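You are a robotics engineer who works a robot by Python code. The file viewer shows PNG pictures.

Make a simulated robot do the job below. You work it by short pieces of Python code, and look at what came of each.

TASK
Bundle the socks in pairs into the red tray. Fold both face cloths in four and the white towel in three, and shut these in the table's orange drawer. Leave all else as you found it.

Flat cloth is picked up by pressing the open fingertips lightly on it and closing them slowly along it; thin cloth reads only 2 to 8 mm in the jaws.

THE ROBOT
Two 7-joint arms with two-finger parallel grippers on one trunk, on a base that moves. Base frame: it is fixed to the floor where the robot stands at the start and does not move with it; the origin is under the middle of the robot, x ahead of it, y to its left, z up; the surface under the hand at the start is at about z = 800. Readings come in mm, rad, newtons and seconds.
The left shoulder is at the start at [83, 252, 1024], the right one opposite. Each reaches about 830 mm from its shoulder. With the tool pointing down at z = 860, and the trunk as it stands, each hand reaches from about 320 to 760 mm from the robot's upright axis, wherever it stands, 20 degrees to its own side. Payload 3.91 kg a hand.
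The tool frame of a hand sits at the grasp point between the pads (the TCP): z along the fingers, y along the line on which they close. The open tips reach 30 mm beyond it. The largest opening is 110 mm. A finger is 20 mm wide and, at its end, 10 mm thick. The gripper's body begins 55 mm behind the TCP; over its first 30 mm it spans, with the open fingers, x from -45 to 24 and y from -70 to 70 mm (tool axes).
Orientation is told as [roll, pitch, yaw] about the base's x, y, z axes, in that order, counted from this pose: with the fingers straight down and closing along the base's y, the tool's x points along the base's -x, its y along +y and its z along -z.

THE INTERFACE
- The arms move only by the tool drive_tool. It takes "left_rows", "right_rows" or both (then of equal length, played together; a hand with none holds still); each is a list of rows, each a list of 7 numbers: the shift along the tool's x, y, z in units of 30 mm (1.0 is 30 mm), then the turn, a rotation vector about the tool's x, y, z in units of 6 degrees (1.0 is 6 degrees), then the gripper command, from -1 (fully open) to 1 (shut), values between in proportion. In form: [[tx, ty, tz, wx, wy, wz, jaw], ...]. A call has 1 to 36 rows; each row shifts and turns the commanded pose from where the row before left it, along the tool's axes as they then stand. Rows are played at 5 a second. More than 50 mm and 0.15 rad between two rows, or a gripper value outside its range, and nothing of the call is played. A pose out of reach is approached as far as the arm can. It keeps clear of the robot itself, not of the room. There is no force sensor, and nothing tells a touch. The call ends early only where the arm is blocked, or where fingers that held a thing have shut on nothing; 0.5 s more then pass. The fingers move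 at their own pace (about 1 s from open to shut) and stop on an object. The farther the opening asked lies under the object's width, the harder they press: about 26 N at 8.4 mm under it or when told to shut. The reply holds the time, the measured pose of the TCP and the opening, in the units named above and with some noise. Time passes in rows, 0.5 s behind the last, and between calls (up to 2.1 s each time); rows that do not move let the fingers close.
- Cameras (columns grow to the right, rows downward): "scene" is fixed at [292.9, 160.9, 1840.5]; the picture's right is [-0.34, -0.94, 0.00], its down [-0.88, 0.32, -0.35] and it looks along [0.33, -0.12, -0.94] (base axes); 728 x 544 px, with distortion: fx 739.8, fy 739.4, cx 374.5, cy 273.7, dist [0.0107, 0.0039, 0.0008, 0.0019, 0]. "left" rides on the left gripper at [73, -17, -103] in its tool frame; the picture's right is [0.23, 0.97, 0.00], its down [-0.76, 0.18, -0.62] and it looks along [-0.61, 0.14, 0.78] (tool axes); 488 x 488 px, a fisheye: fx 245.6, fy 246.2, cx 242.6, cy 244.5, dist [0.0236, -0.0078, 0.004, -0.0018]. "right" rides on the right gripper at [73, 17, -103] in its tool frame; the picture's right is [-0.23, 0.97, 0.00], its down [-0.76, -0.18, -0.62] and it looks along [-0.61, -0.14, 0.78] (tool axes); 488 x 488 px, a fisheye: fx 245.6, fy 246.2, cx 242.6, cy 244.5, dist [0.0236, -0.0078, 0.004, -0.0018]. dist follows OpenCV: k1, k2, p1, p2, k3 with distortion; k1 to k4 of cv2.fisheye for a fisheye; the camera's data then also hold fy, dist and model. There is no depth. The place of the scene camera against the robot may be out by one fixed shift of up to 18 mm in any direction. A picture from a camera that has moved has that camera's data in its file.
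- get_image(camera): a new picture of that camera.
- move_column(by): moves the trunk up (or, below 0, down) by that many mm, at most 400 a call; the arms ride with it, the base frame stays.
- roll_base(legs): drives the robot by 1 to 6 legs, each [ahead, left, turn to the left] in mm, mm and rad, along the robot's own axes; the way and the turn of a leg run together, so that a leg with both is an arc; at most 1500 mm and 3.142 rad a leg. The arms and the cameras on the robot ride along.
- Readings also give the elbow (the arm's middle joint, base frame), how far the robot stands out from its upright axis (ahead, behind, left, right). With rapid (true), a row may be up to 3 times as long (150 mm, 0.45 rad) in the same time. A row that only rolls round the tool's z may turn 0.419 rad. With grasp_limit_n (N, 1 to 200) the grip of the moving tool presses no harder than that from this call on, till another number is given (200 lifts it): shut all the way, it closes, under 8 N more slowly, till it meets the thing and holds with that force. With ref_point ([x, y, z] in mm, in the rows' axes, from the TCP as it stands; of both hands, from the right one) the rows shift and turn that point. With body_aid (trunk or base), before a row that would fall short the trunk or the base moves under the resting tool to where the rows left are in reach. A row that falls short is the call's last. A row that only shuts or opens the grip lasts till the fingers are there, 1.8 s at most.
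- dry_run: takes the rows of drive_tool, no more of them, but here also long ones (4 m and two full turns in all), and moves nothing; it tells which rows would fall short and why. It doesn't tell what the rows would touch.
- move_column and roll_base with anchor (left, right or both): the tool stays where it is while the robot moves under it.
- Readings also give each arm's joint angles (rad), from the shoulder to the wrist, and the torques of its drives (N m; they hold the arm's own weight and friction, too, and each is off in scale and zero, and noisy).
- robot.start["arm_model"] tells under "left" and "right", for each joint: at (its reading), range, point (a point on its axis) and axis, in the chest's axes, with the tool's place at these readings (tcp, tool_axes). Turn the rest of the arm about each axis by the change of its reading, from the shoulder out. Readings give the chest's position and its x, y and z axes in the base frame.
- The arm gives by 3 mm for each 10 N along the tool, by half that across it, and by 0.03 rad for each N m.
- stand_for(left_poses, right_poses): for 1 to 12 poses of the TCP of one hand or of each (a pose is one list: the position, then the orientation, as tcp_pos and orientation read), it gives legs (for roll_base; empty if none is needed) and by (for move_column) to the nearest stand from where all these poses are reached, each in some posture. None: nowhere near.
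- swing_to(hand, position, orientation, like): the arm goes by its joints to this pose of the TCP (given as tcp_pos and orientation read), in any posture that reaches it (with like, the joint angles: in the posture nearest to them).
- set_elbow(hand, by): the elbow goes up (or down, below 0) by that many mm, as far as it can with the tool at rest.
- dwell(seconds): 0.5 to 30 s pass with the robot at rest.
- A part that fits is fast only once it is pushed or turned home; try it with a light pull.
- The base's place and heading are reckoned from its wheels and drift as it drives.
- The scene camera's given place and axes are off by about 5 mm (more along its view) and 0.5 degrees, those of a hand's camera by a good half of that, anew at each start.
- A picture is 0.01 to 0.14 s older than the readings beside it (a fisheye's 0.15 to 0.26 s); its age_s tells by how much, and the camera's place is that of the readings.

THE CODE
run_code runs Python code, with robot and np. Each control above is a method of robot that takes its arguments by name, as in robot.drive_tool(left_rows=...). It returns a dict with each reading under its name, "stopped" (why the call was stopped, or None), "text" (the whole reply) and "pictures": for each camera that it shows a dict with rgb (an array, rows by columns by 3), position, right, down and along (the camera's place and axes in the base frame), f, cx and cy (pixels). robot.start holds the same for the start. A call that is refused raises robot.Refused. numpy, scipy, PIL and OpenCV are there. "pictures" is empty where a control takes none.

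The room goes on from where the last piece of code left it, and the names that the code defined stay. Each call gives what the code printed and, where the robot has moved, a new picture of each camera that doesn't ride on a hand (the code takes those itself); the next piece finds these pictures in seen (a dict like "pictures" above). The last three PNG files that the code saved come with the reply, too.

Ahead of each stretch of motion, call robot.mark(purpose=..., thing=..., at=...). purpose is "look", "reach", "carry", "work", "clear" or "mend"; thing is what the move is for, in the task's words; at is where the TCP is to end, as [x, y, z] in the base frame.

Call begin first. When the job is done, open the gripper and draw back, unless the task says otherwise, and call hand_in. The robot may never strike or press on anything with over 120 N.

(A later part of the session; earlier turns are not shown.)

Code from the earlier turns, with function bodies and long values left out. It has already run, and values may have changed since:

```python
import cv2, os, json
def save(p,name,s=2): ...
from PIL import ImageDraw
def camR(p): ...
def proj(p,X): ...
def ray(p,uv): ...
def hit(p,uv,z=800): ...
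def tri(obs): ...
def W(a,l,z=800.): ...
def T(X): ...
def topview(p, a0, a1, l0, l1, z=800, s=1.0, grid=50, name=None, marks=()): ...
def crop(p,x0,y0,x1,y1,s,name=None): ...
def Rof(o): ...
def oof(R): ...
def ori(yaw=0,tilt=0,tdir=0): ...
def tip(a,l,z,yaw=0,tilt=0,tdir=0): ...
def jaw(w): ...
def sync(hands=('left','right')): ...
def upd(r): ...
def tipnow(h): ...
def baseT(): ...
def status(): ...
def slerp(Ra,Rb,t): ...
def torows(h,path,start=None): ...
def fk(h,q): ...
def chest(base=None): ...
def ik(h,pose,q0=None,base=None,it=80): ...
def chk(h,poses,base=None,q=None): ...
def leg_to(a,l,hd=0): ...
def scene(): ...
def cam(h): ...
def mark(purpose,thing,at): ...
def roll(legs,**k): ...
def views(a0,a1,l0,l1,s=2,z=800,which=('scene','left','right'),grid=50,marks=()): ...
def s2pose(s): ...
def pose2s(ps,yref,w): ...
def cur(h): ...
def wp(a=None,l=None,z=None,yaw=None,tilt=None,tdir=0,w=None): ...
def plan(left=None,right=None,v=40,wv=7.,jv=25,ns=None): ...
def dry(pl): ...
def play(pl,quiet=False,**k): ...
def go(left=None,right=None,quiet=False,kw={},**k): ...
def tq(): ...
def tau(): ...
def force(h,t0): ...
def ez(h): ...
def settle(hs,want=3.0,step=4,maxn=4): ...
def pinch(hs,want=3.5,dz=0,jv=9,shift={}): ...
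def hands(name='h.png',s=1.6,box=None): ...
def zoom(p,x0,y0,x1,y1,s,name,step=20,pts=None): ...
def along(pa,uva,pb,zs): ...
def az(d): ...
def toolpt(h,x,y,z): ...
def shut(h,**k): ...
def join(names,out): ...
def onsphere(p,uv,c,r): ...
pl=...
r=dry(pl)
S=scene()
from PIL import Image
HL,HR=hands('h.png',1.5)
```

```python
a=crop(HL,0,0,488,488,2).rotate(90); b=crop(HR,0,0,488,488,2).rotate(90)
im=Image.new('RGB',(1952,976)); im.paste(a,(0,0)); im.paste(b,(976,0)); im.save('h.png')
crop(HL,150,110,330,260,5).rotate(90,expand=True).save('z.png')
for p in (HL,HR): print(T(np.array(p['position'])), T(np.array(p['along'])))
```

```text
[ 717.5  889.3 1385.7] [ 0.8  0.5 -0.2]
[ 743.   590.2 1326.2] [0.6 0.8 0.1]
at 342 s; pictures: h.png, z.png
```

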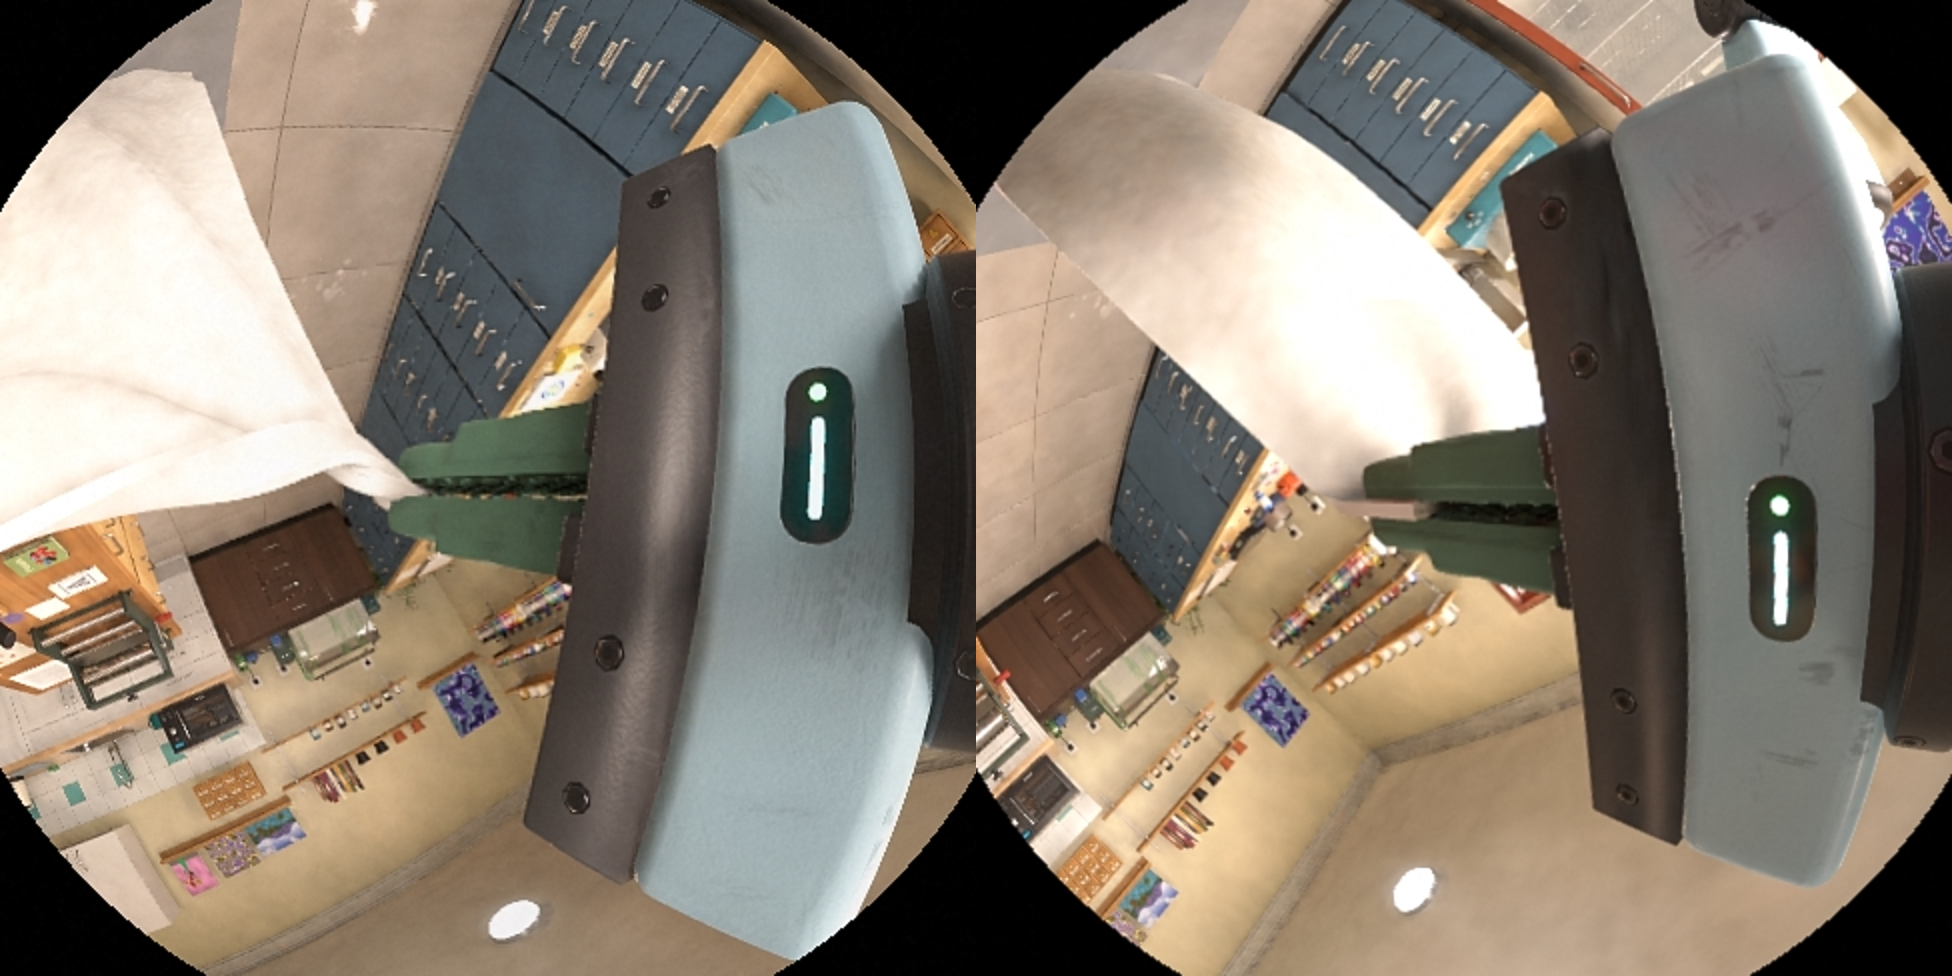

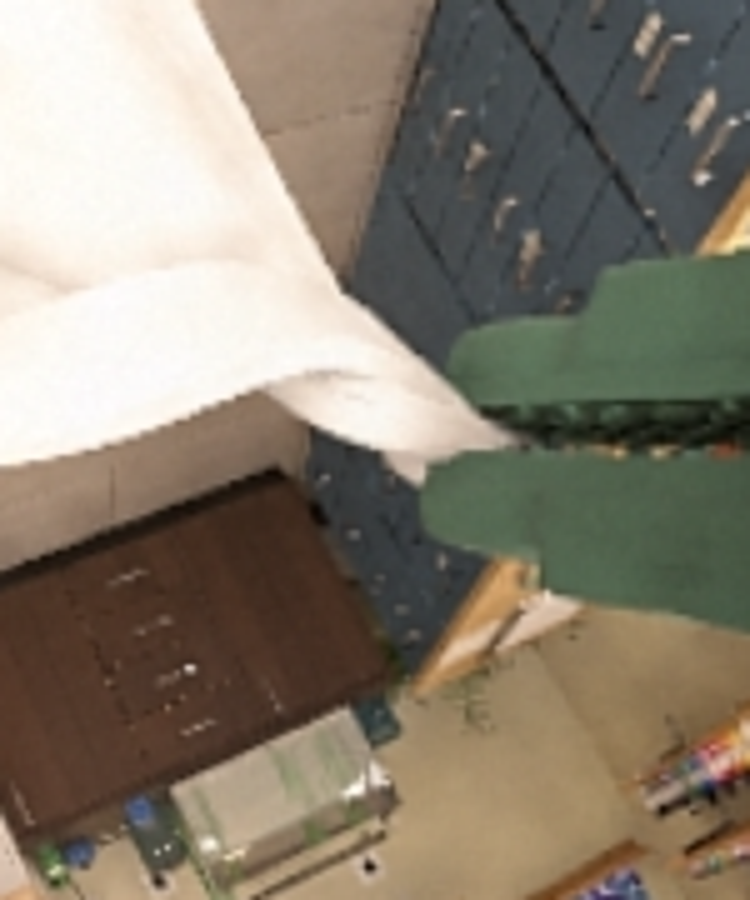

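```python
def vview(p,az_deg,el_deg,fov=110,n=900,name=None,marks=()):
    d=np.array([np.cos(np.radians(el_deg))*np.cos(np.radians(az_deg)),np.cos(np.radians(el_deg))*np.sin(np.radians(az_deg)),np.sin(np.radians(el_deg))])
    d=W(*d); r=np.cross(d,[0,0,1.]); r/=np.linalg.norm(r); dn=np.cross(d,r)
    f=n/2/np.tan(np.radians(fov/2)); u,v=np.meshgrid(np.arange(n)-n/2,np.arange(n)-n/2)
    X=np.array(p['position'])+ (d+u[...,None]/f*r+v[...,None]/f*dn)*500
    uv=proj(p,X).astype(np.float32)
    img=cv2.remap(p['rgb'],uv[...,0],uv[...,1],cv2.INTER_CUBIC)
    im=Image.fromarray(img); dr=ImageDraw.Draw(im)
    for m in marks:
        q=W(*m)-np.array(p['position']); x=n/2+f*(q@r)/(q@d); y=n/2+f*(q@dn)/(q@d); dr.ellipse([x-3,y-3,x+3,y+3],fill=(255,0,0))
    if name: im.save(name)
    return im
mk=[(850,951,z) for z in range(800,1340,100)]+[(845,705,z) for z in range(800,1340,100)]
a=vview(HL,5,-45,120,marks=mk); b=vview(HR,55,-35,120,marks=mk)
im=Image.new('RGB',(1800,900)); im.paste(a,(0,0)); im.paste(b,(900,0))
arr=np.array(im).astype(float); Image.fromarray((255*(arr/255)**2.2).astype(np.uint8)).save('h.png')
```

```text
at 342 s; pictures: h.png
```

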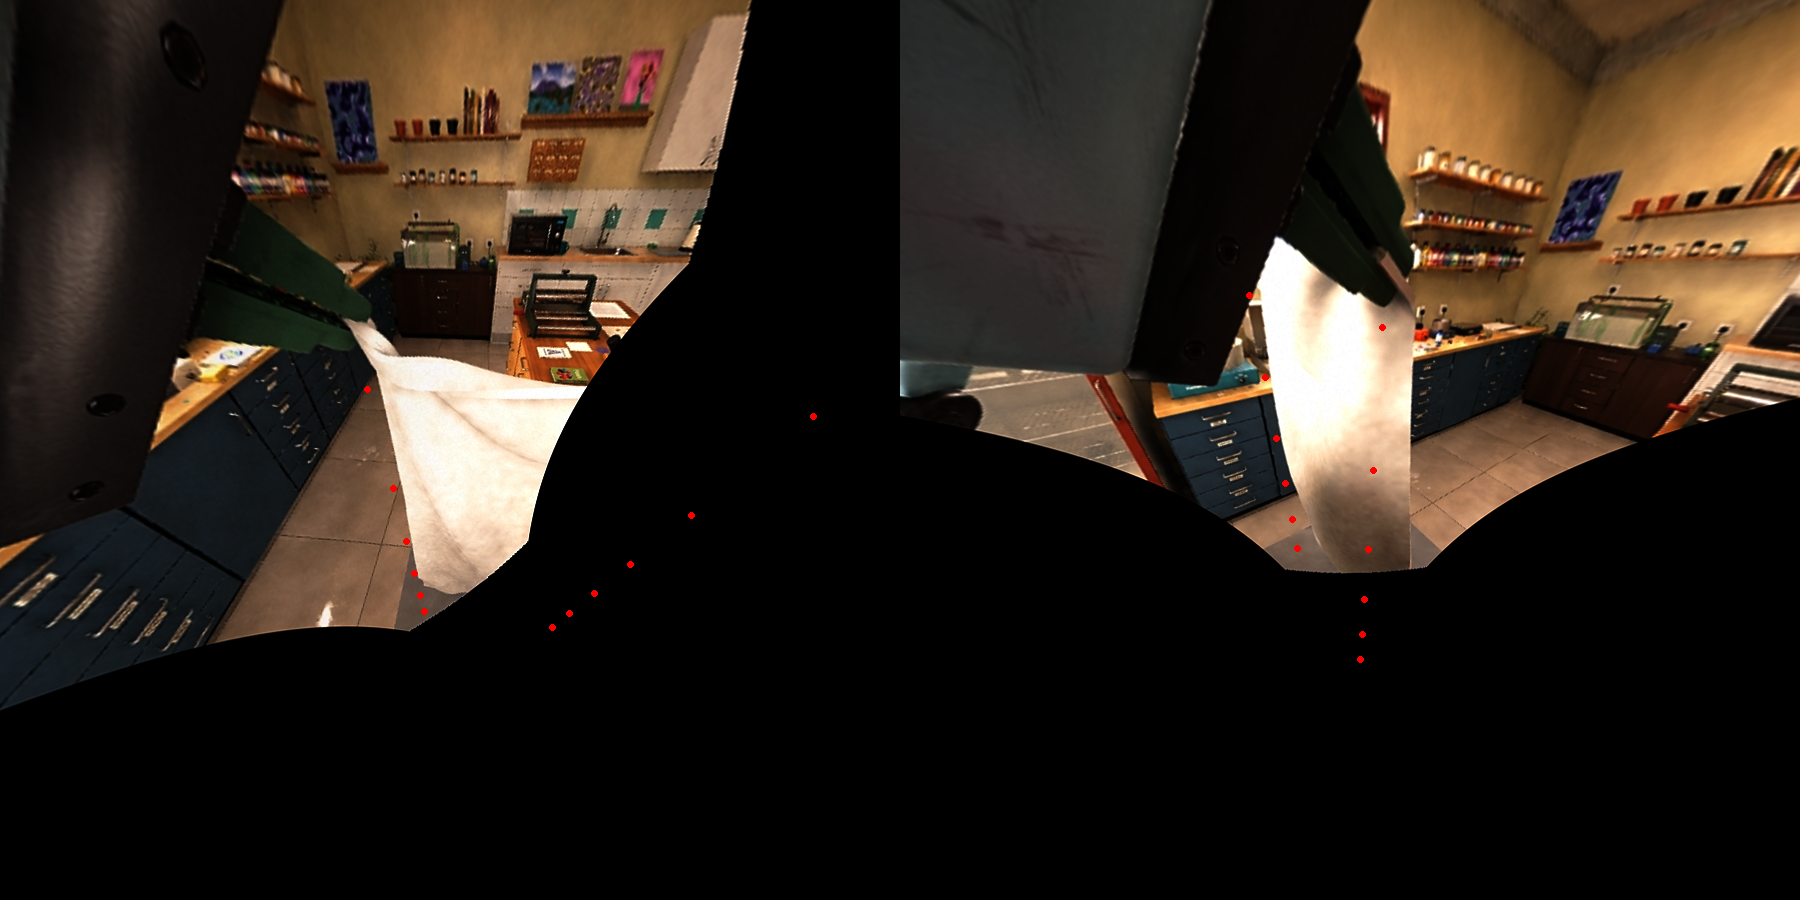

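```python
mark('work','white towel: lay it out flat',W(440,900,975))
pl=plan(left=[wp(832,941,1308,55,57,-7),wp(765,916,1268,55,46,-10),wp(680,902,1192,55,31,-12)],
        right=[wp(828,692,1291,90,62,22),wp(764,667,1252,90,50,32),wp(680,652,1177,90,40,48)],v=22)
r=dry(pl)
if 'every row' in r['text']:
    play(pl)
    HL,HR=cam('left'),cam('right')
    a=vview(HL,5,-55,120); b=vview(HR,55,-50,120)
    im=Image.new('RGB',(1800,900)); im.paste(a,(0,0)); im.paste(b,(900,0))
    arr=np.array(im).astype(float); Image.fromarray((255*(arr/255)**1.8).astype(np.uint8)).save('h.png')
    topview(HL,550,1050,550,1050,s=1.6,name='t.png')
```

```text
dry 10 rows: every row is in reach
t 345.4 stopped: None base [148.7 678.1   0. ] chest z 1031.4
  left tip [ 681.   901.2 1192.8] err [ 0.9 -0.8  0.7] 0.3deg open 3.5 q [2.69, 0.68, -1.11, 1.58, -1.51, 1.93, -1.23]
  right tip [ 679.   653.6 1176.3] err [-1.1  1.6 -0.8] 0.3deg open 3.0 q [2.48, 0.37, -0.91, 1.59, 1.57, -1.69, -0.28]
at 346 s; pictures: scene, h.png, t.png
```

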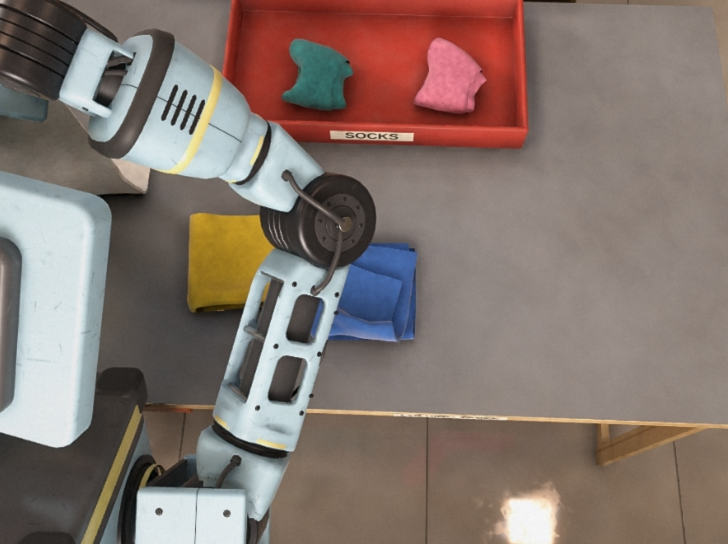

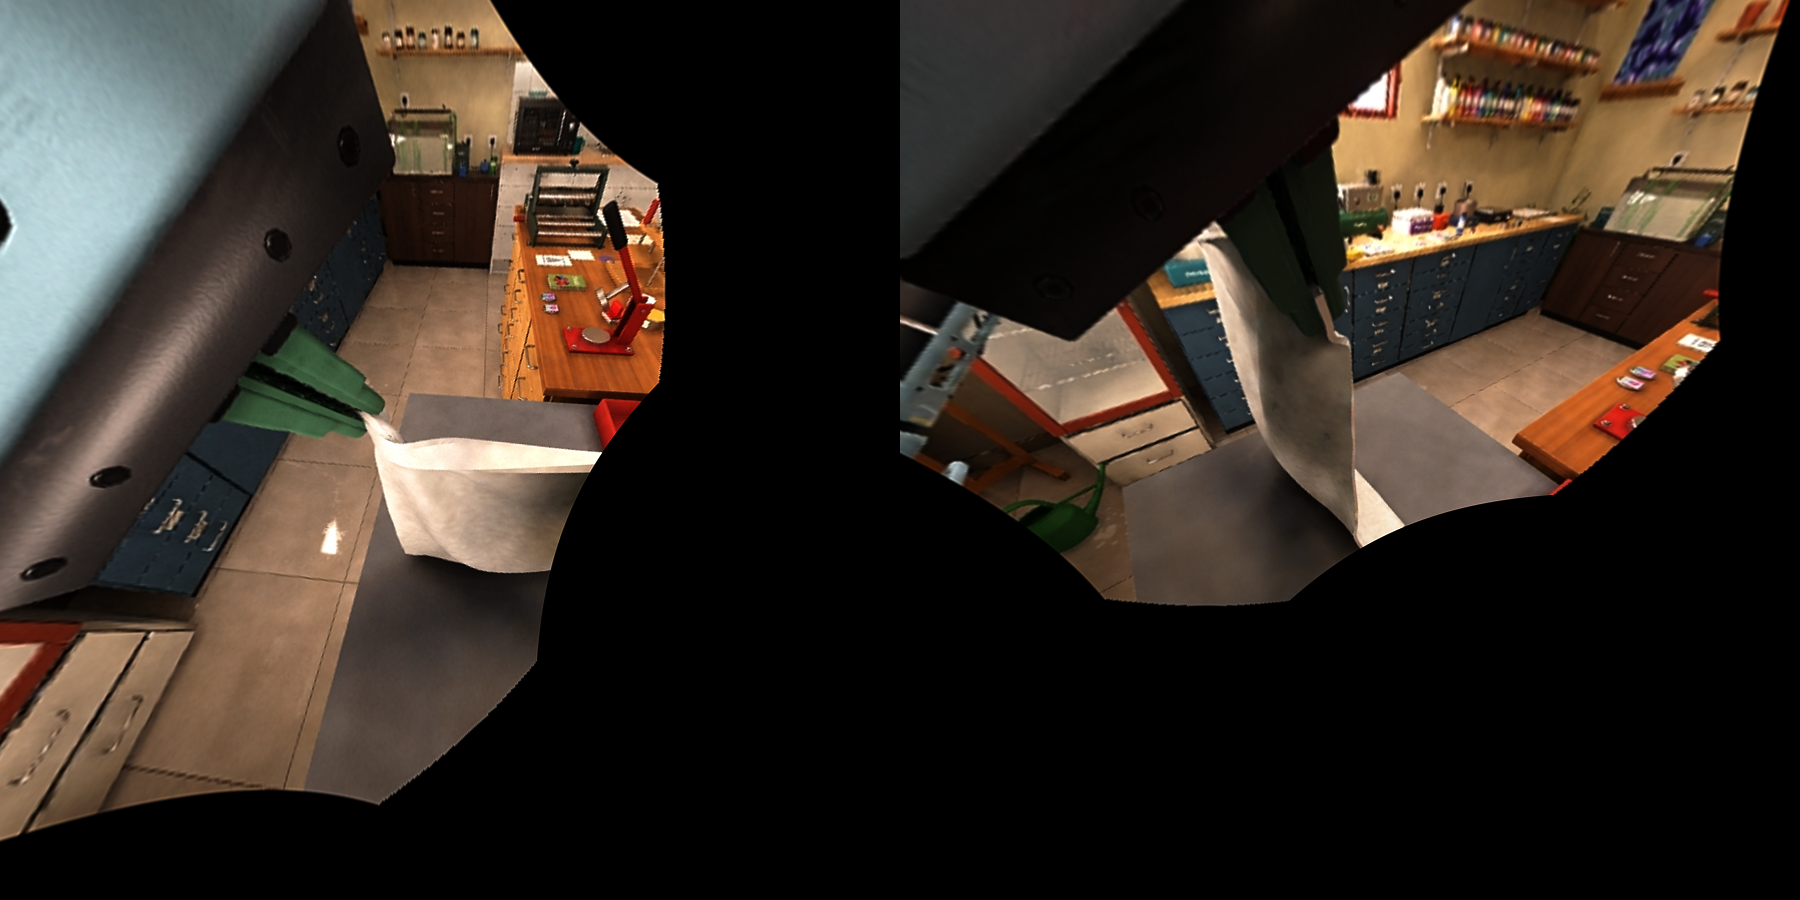

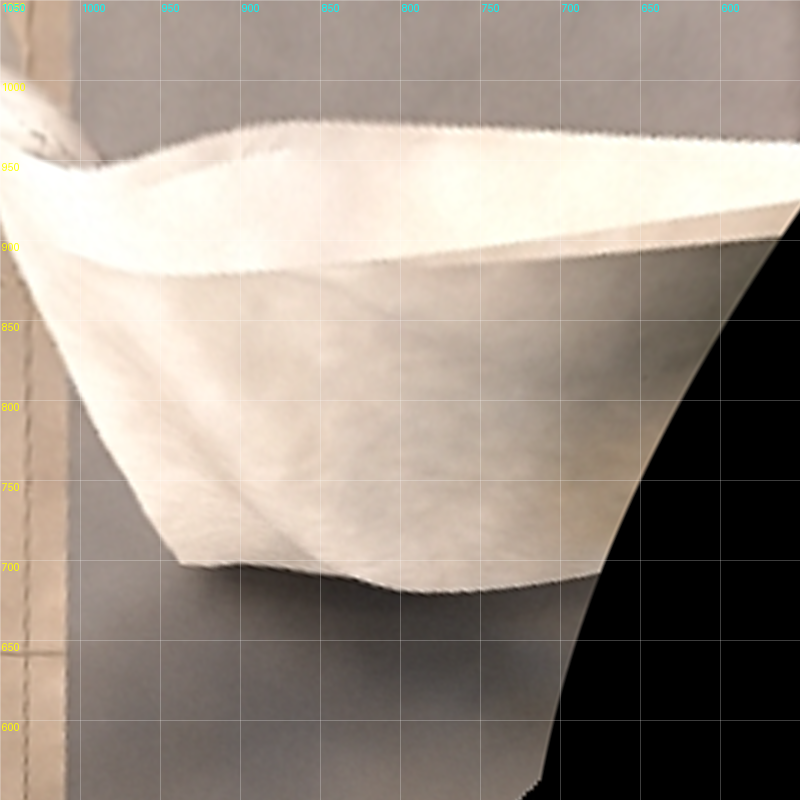

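```python
S=scene()
topview(HR,550,1050,550,1050,s=1.6,name='a.png'); topview(S,550,1050,450,950,s=1.6,name='b.png'); join(['a.png','b.png'],'t.png')
crop(HR,200,60,420,260,4).rotate(180).save('z.png')
```

```text
at 347 s; pictures: t.png, z.png
```

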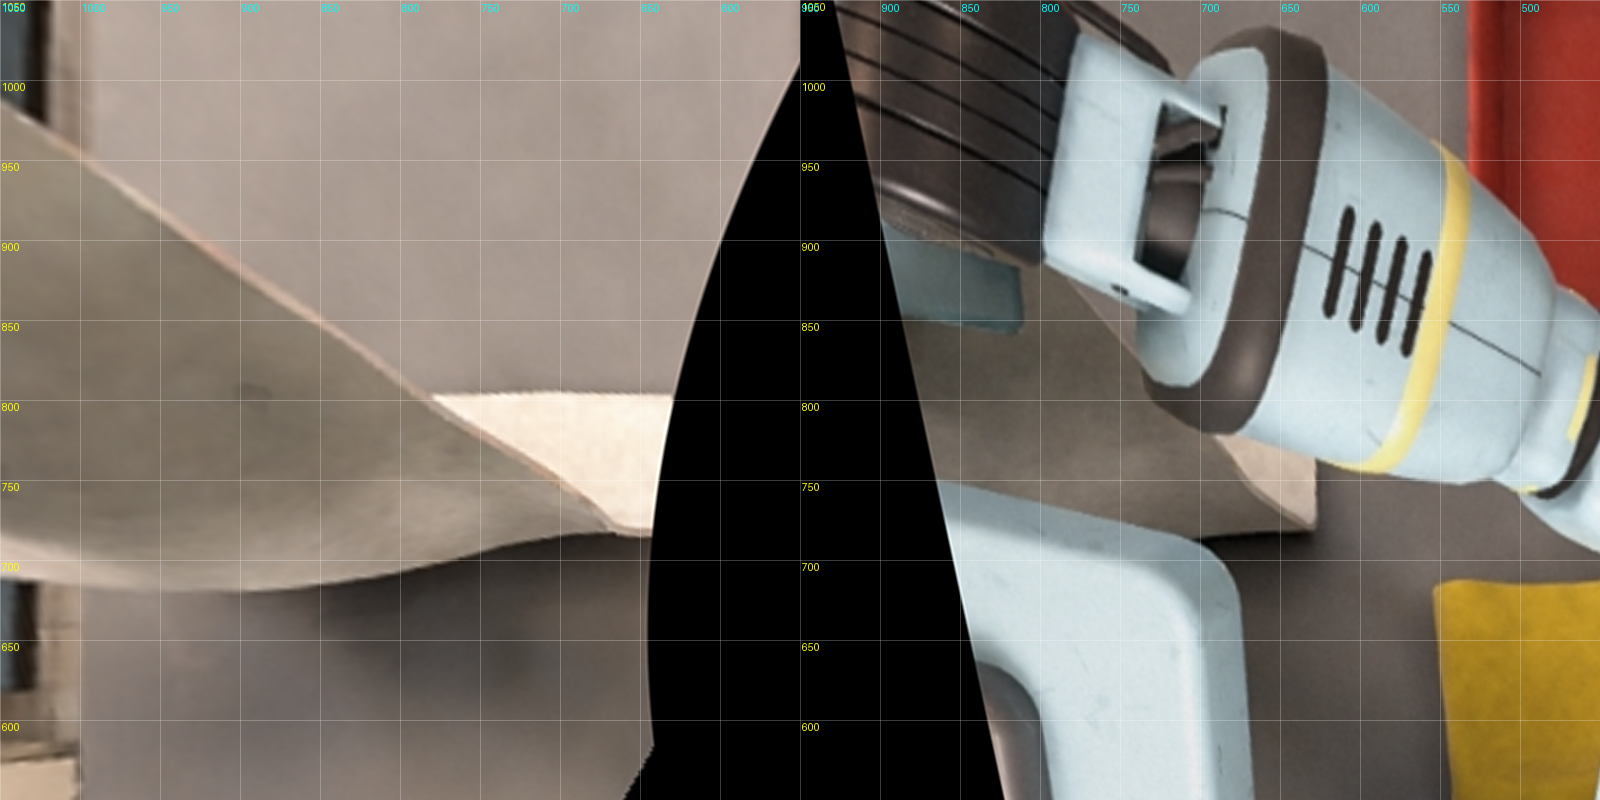

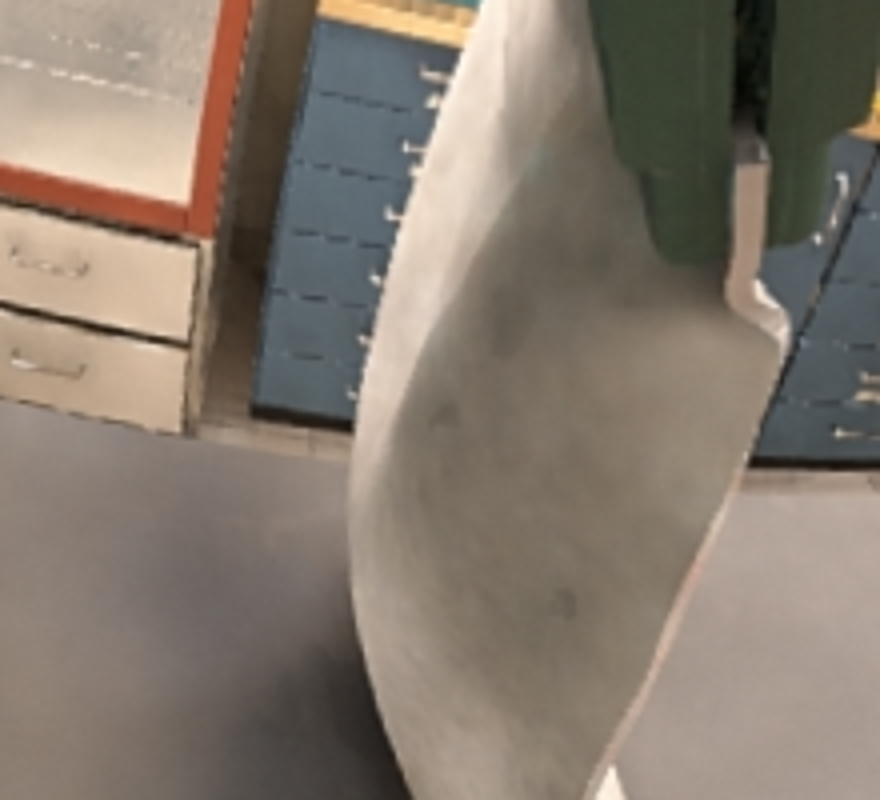

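```python
mark('work','white towel: lay it out flat',W(455,901,975))
pl=plan(left=[wp(600,902,1117,55,16,-15),wp(455,902,972,55,14,-170)],
        right=[wp(600,652,1102,90,32,70),wp(455,652,958,90,30,118)],v=28)
r=dry(pl)
if 'every row' in r['text']:
    play(pl)
    HL,HR=cam('left'),cam('right')
    a=vview(HL,5,-55,120); b=vview(HR,55,-50,120)
    im=Image.new('RGB',(1800,900)); im.paste(a,(0,0)); im.paste(b,(900,0))
    arr=np.array(im).astype(float); Image.fromarray((255*(arr/255)**1.8).astype(np.uint8)).save('h.png')
    topview(HL,400,900,550,1050,s=1.6,name='a.png'); topview(HR,400,900,550,1050,s=1.6,name='b.png'); join(['a.png','b.png'],'t.png')
```

```text
dry 11 rows: every row is in reach
t 349.2 stopped: None base [148.7 678.1   0. ] chest z 1031.6
  left tip [455.8 901.  971.8] err [ 0.9 -0.9 -0.2] 0.5deg open 3.5 q [2.44, 0.98, -1.25, 2.28, -0.84, 1.85, -0.7]
  right tip [454.3 651.9 957. ] err [-0.6  0.1 -0.9] 0.5deg open 3.0 q [2.02, 0.5, -0.94, 2.26, 1.97, -1.58, 0.26]
at 350 s; pictures: scene, h.png, t.png
```

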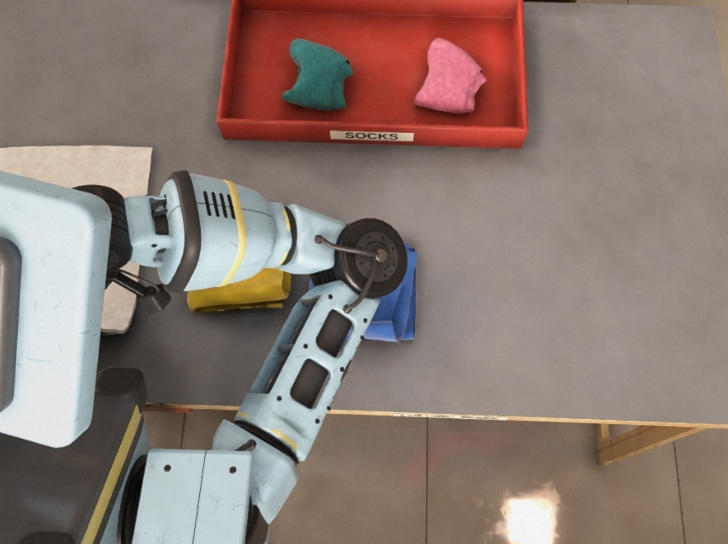

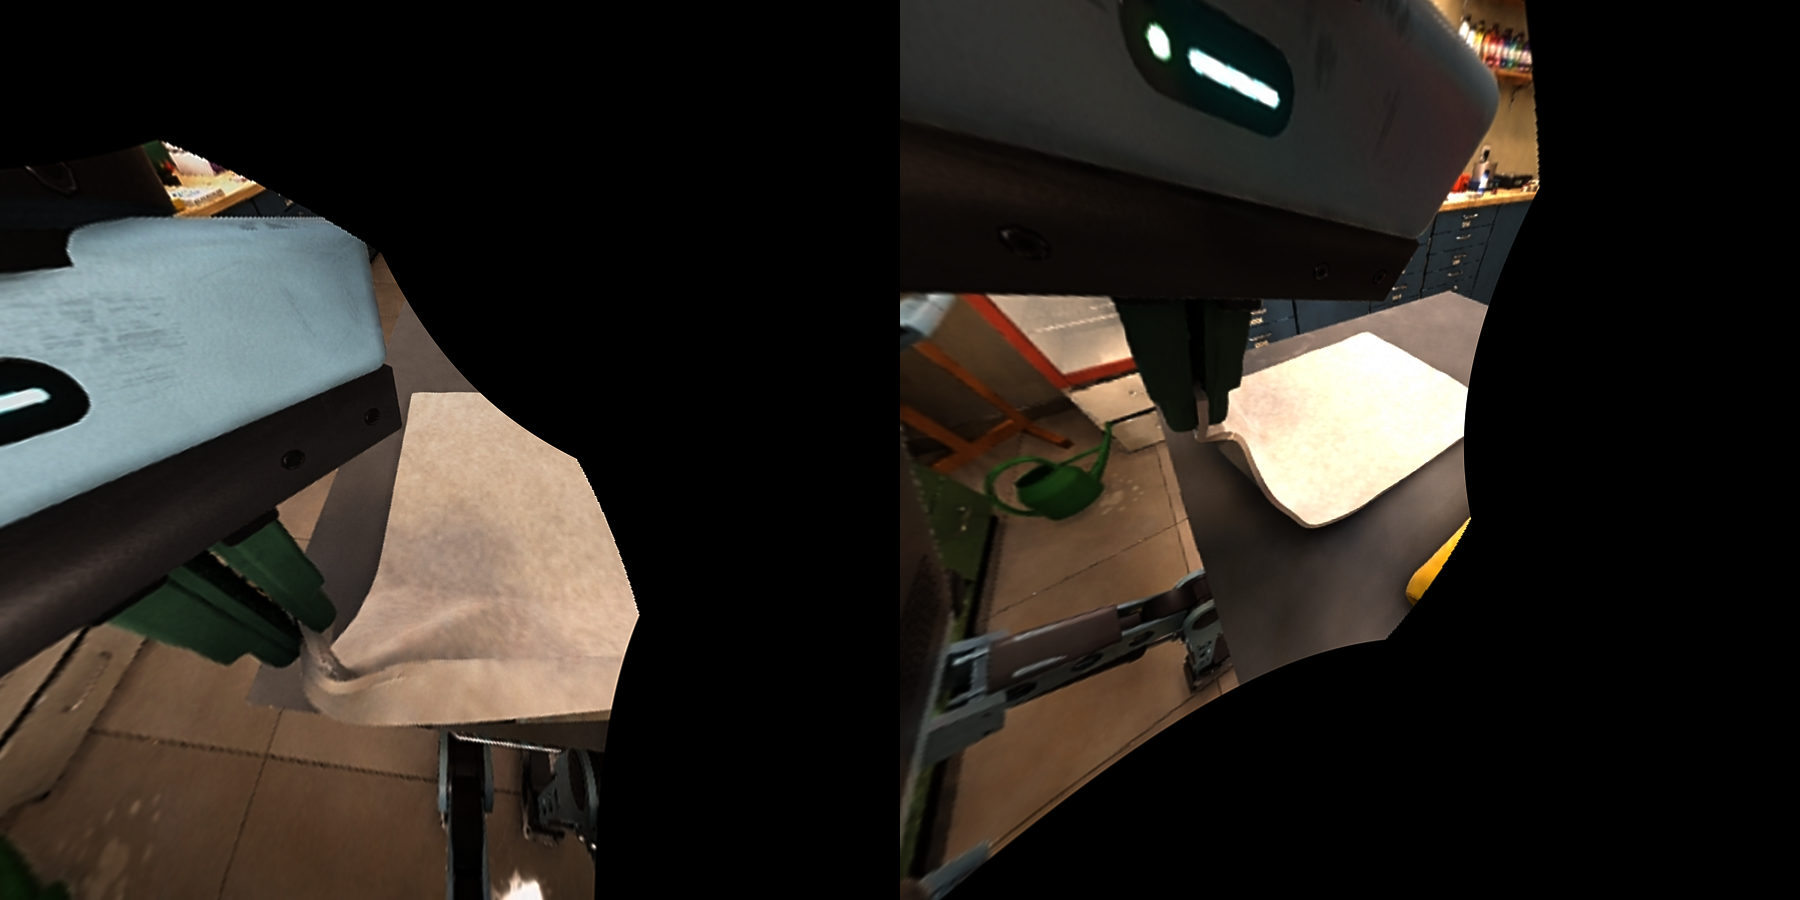

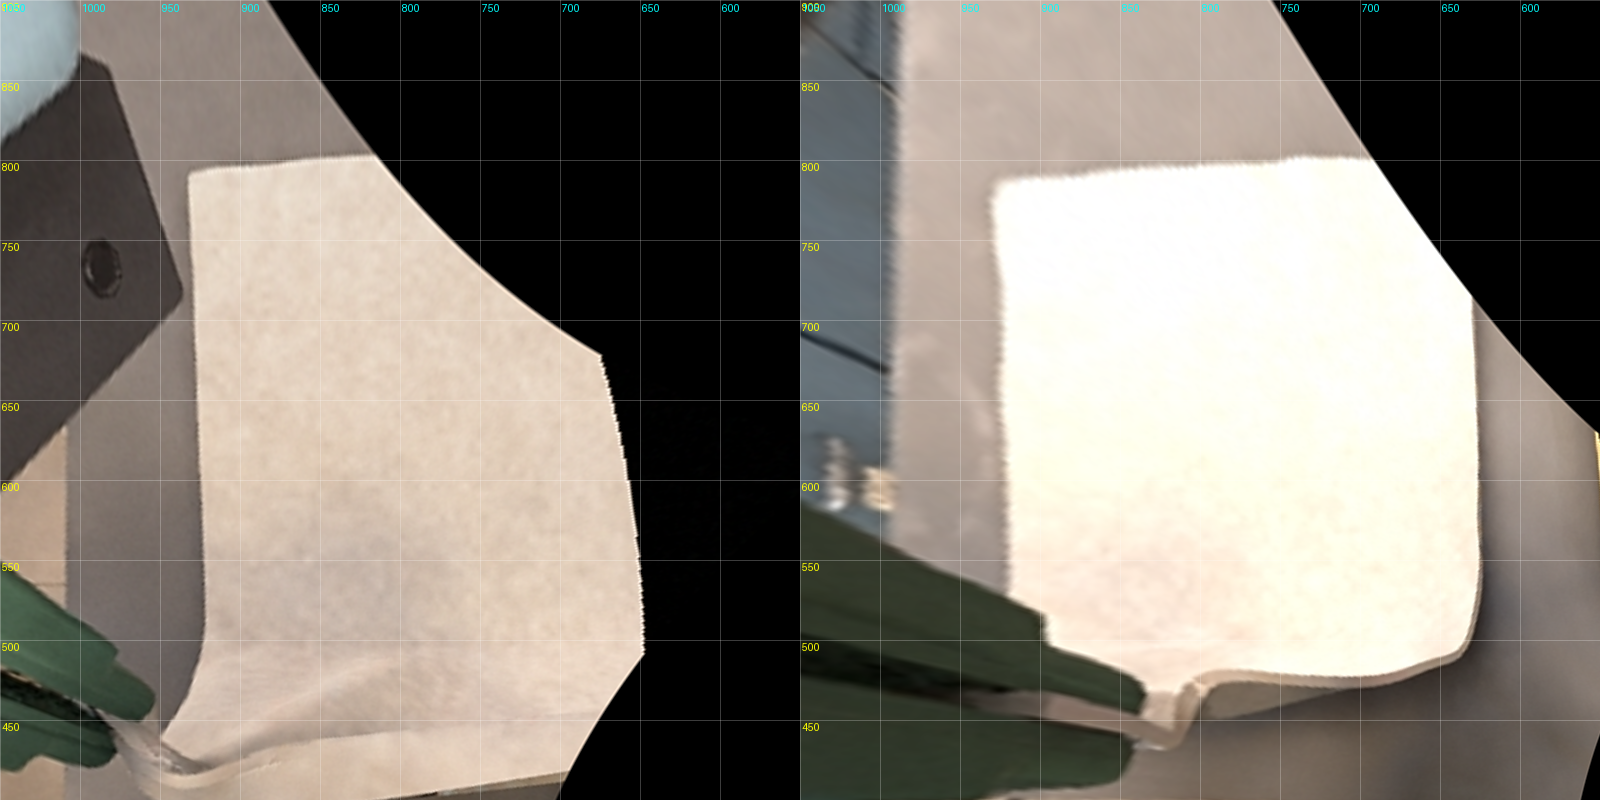

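```python
a=vview(HL,20,-75,60,n=1000); 
arr=np.array(a).astype(float); Image.fromarray((255*(arr/255)**1.8).astype(np.uint8)).save('h.png')
crop(HL,0,0,488,488,2).rotate(180).save('z.png')
print(T(np.array(HL['position'])),T(np.array(HR['position'])))
S=scene(); topview(S,400,900,450,950,s=1.6,name='t.png')
```

```text
[ 460.6  837.  1110.6] [ 464.7  526.7 1043.4]
at 350 s; pictures: h.png, z.png, t.png
```

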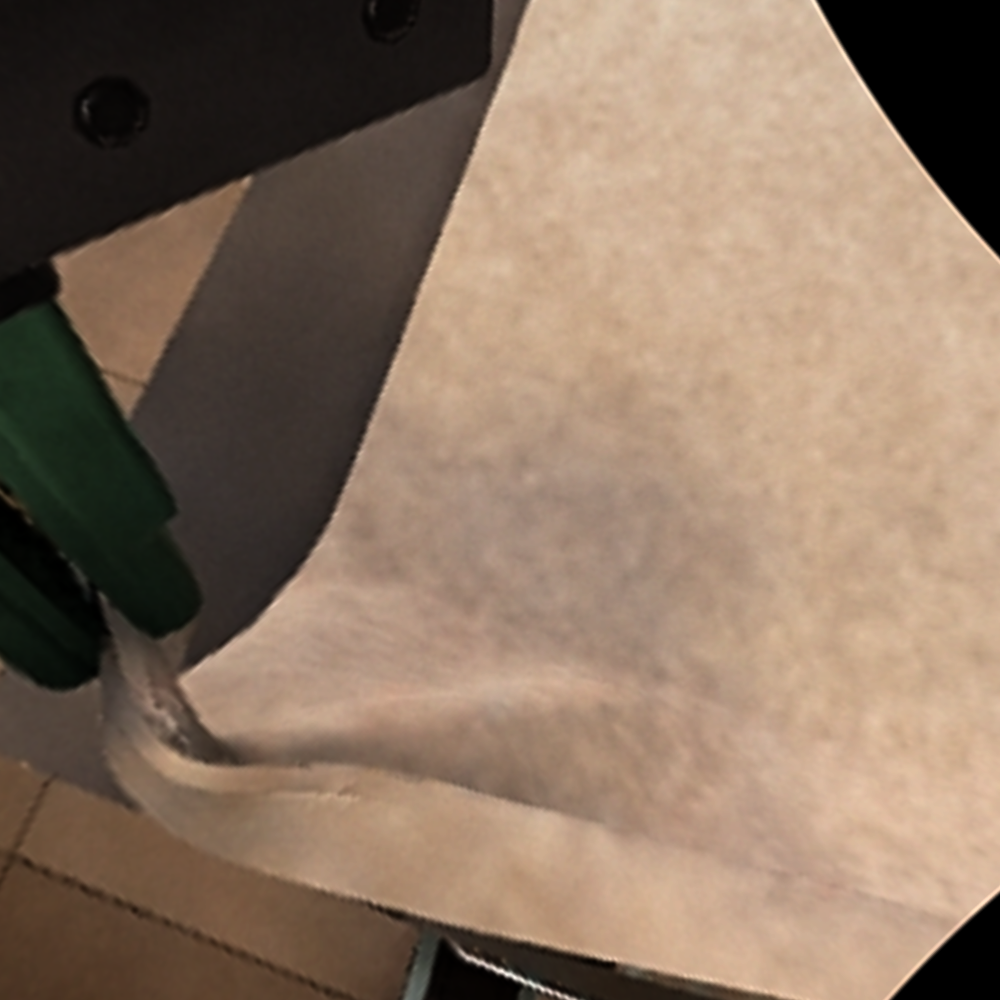

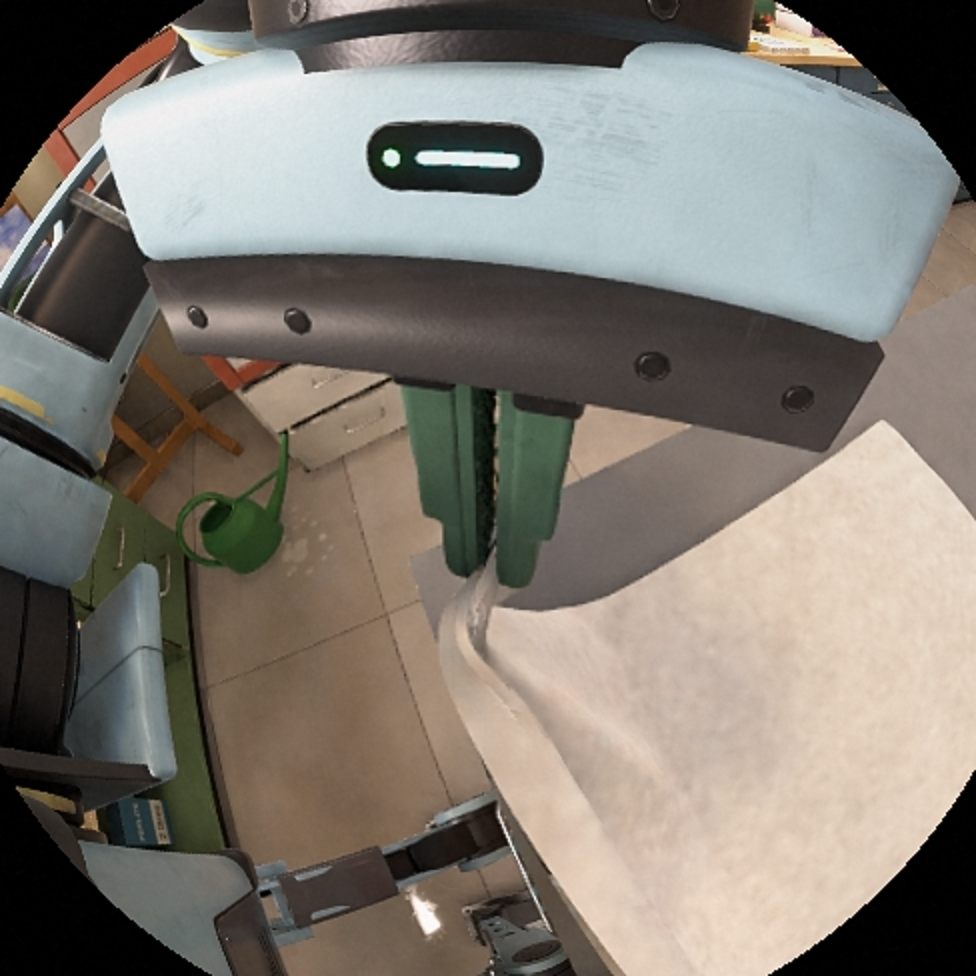

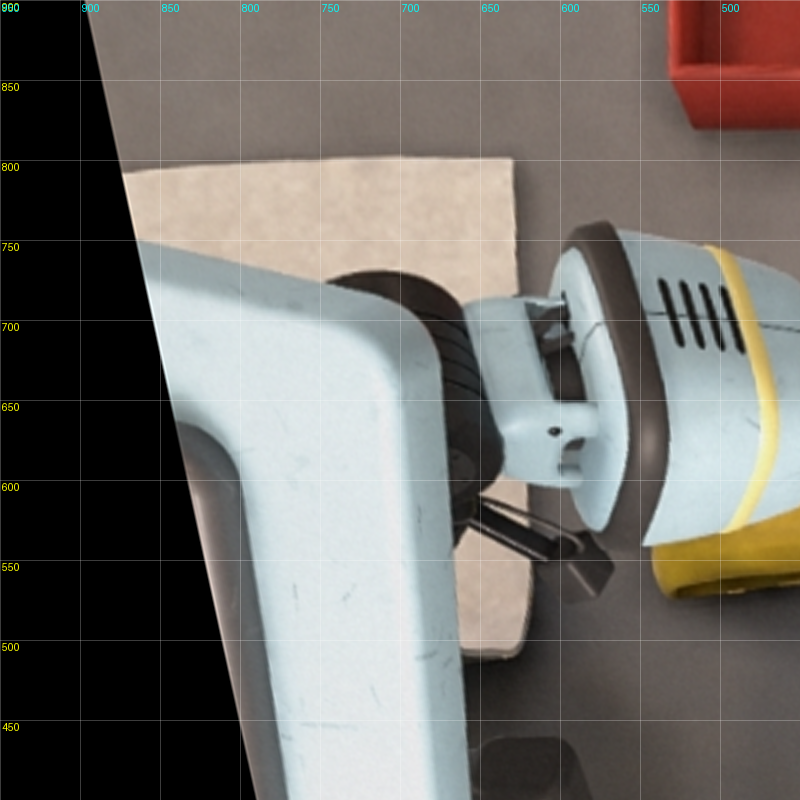

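```python
mark('work','white towel: first fold',W(583,900,818))
pl=plan(left=[wp(488,902,932,58,17,-175),wp(545,901,893,62,22,180),wp(577,900,848,65,26,180),wp(583,900,819,66,28,180)],
        right=[wp(494,650,920,90,30,125),wp(555,646,884,90,30,138),wp(589,642,840,90,30,150),wp(596,640,811,90,30,155)],v=[24,24,20,12])
r=dry(pl)
if 'every row' in r['text']:
    play(pl)
    HL,HR=hands('h.png',1.6)
    topview(HL,400,900,550,1050,s=1.6,name='a.png'); topview(HR,400,900,550,1050,s=1.6,name='b.png'); join(['a.png','b.png'],'t.png')
```

```text
dry 11 rows: every row is in reach
t 353.0 stopped: None base [148.7 678.1   0. ] chest z 1032.2
  left tip [583.8 900.1 819.5] err [0.7 0.1 0.5] 0.3deg open 3.5 q [2.19, 0.76, -1.61, 1.76, -1.15, 1.8, -0.96]
  right tip [595.1 640.8 810.9] err [-1.   0.9  0. ] 0.4deg open 3.0 q [1.87, 0.37, -1.2, 1.59, 1.81, -1.79, -0.3]
at 353 s; pictures: scene, h.png, t.png
```

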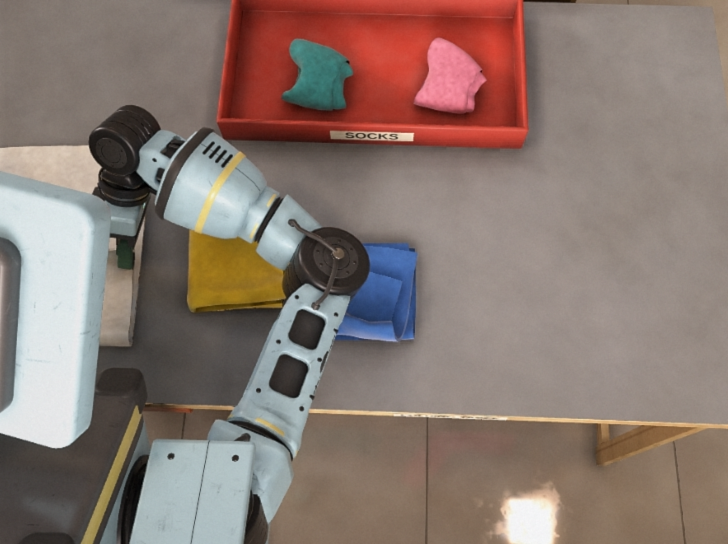

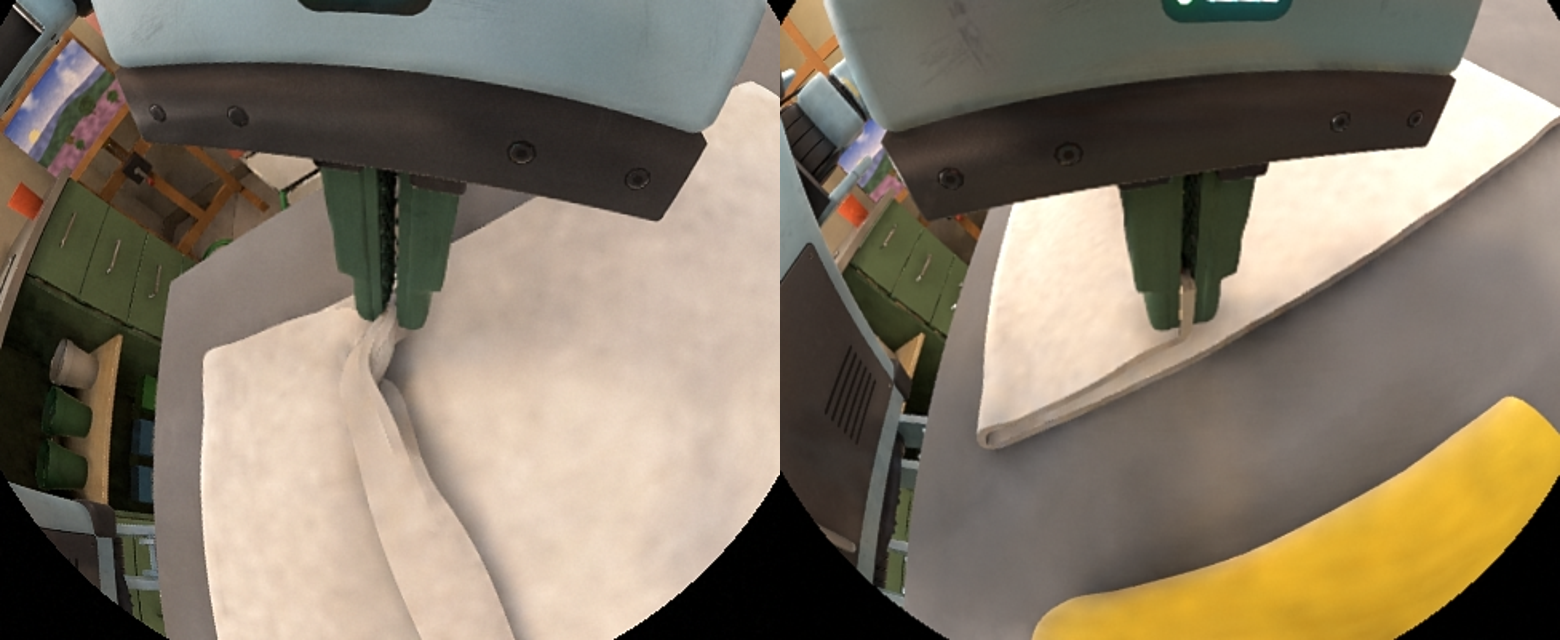

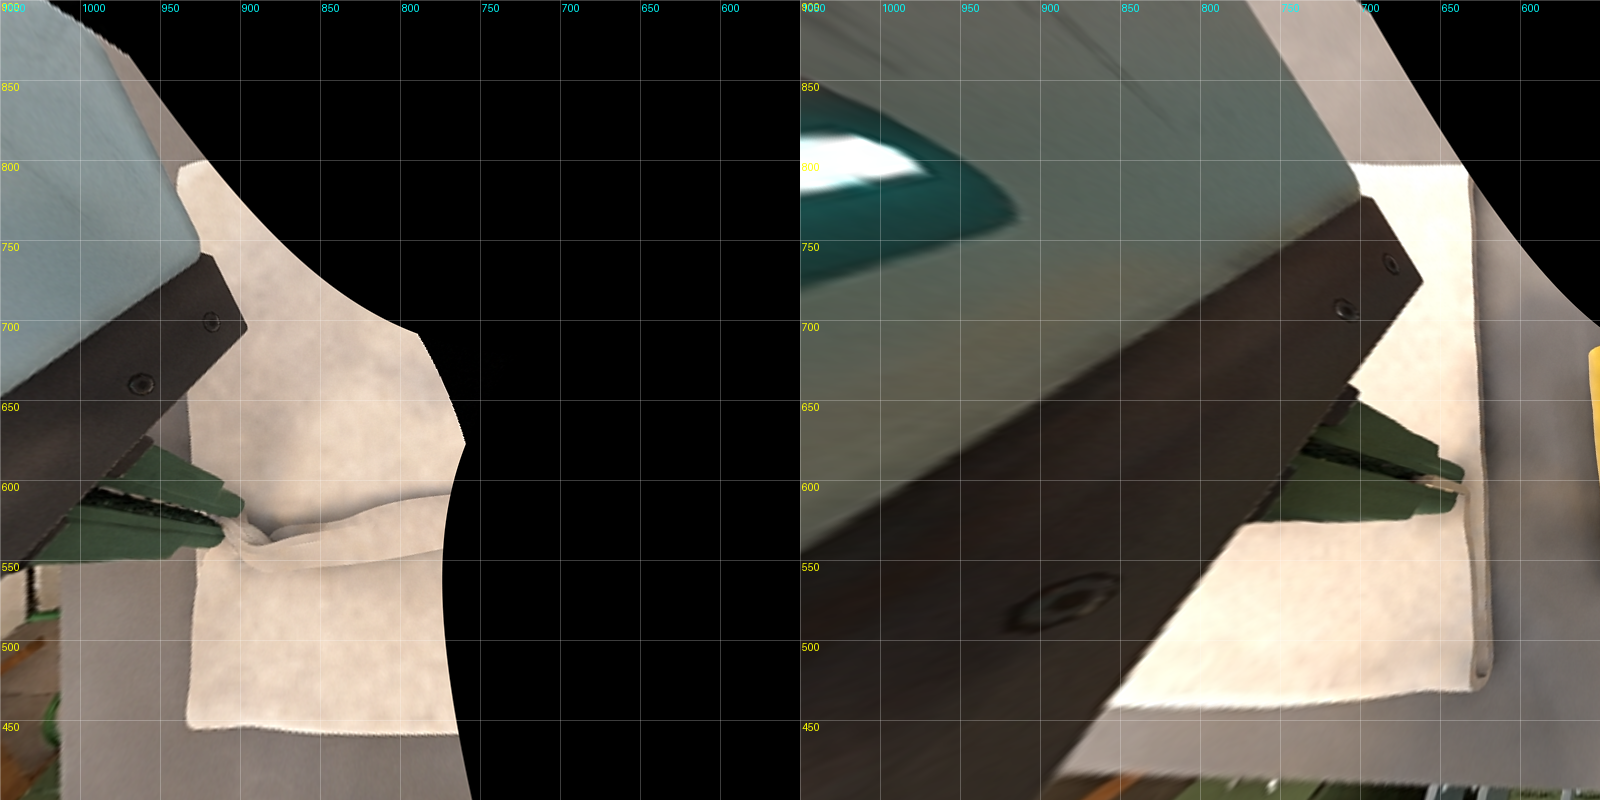

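```python
def enh(im,lo=90,hi=240):
    a=np.array(im).astype(float); return Image.fromarray(np.clip((a-lo)/(hi-lo)*255,0,255).astype(np.uint8))
ims=[cam('left') for _ in range(6)]
P=dict(ims[0]); P['rgb']=np.mean([i['rgb'].astype(float) for i in ims],0).astype(np.uint8)
enh(crop(P,160,0,320,240,5).rotate(180)).save('z.png')
enh(crop(P,220,130,300,230,10).rotate(180)).save('h.png')
```

```text
at 353 s; pictures: z.png, h.png
```

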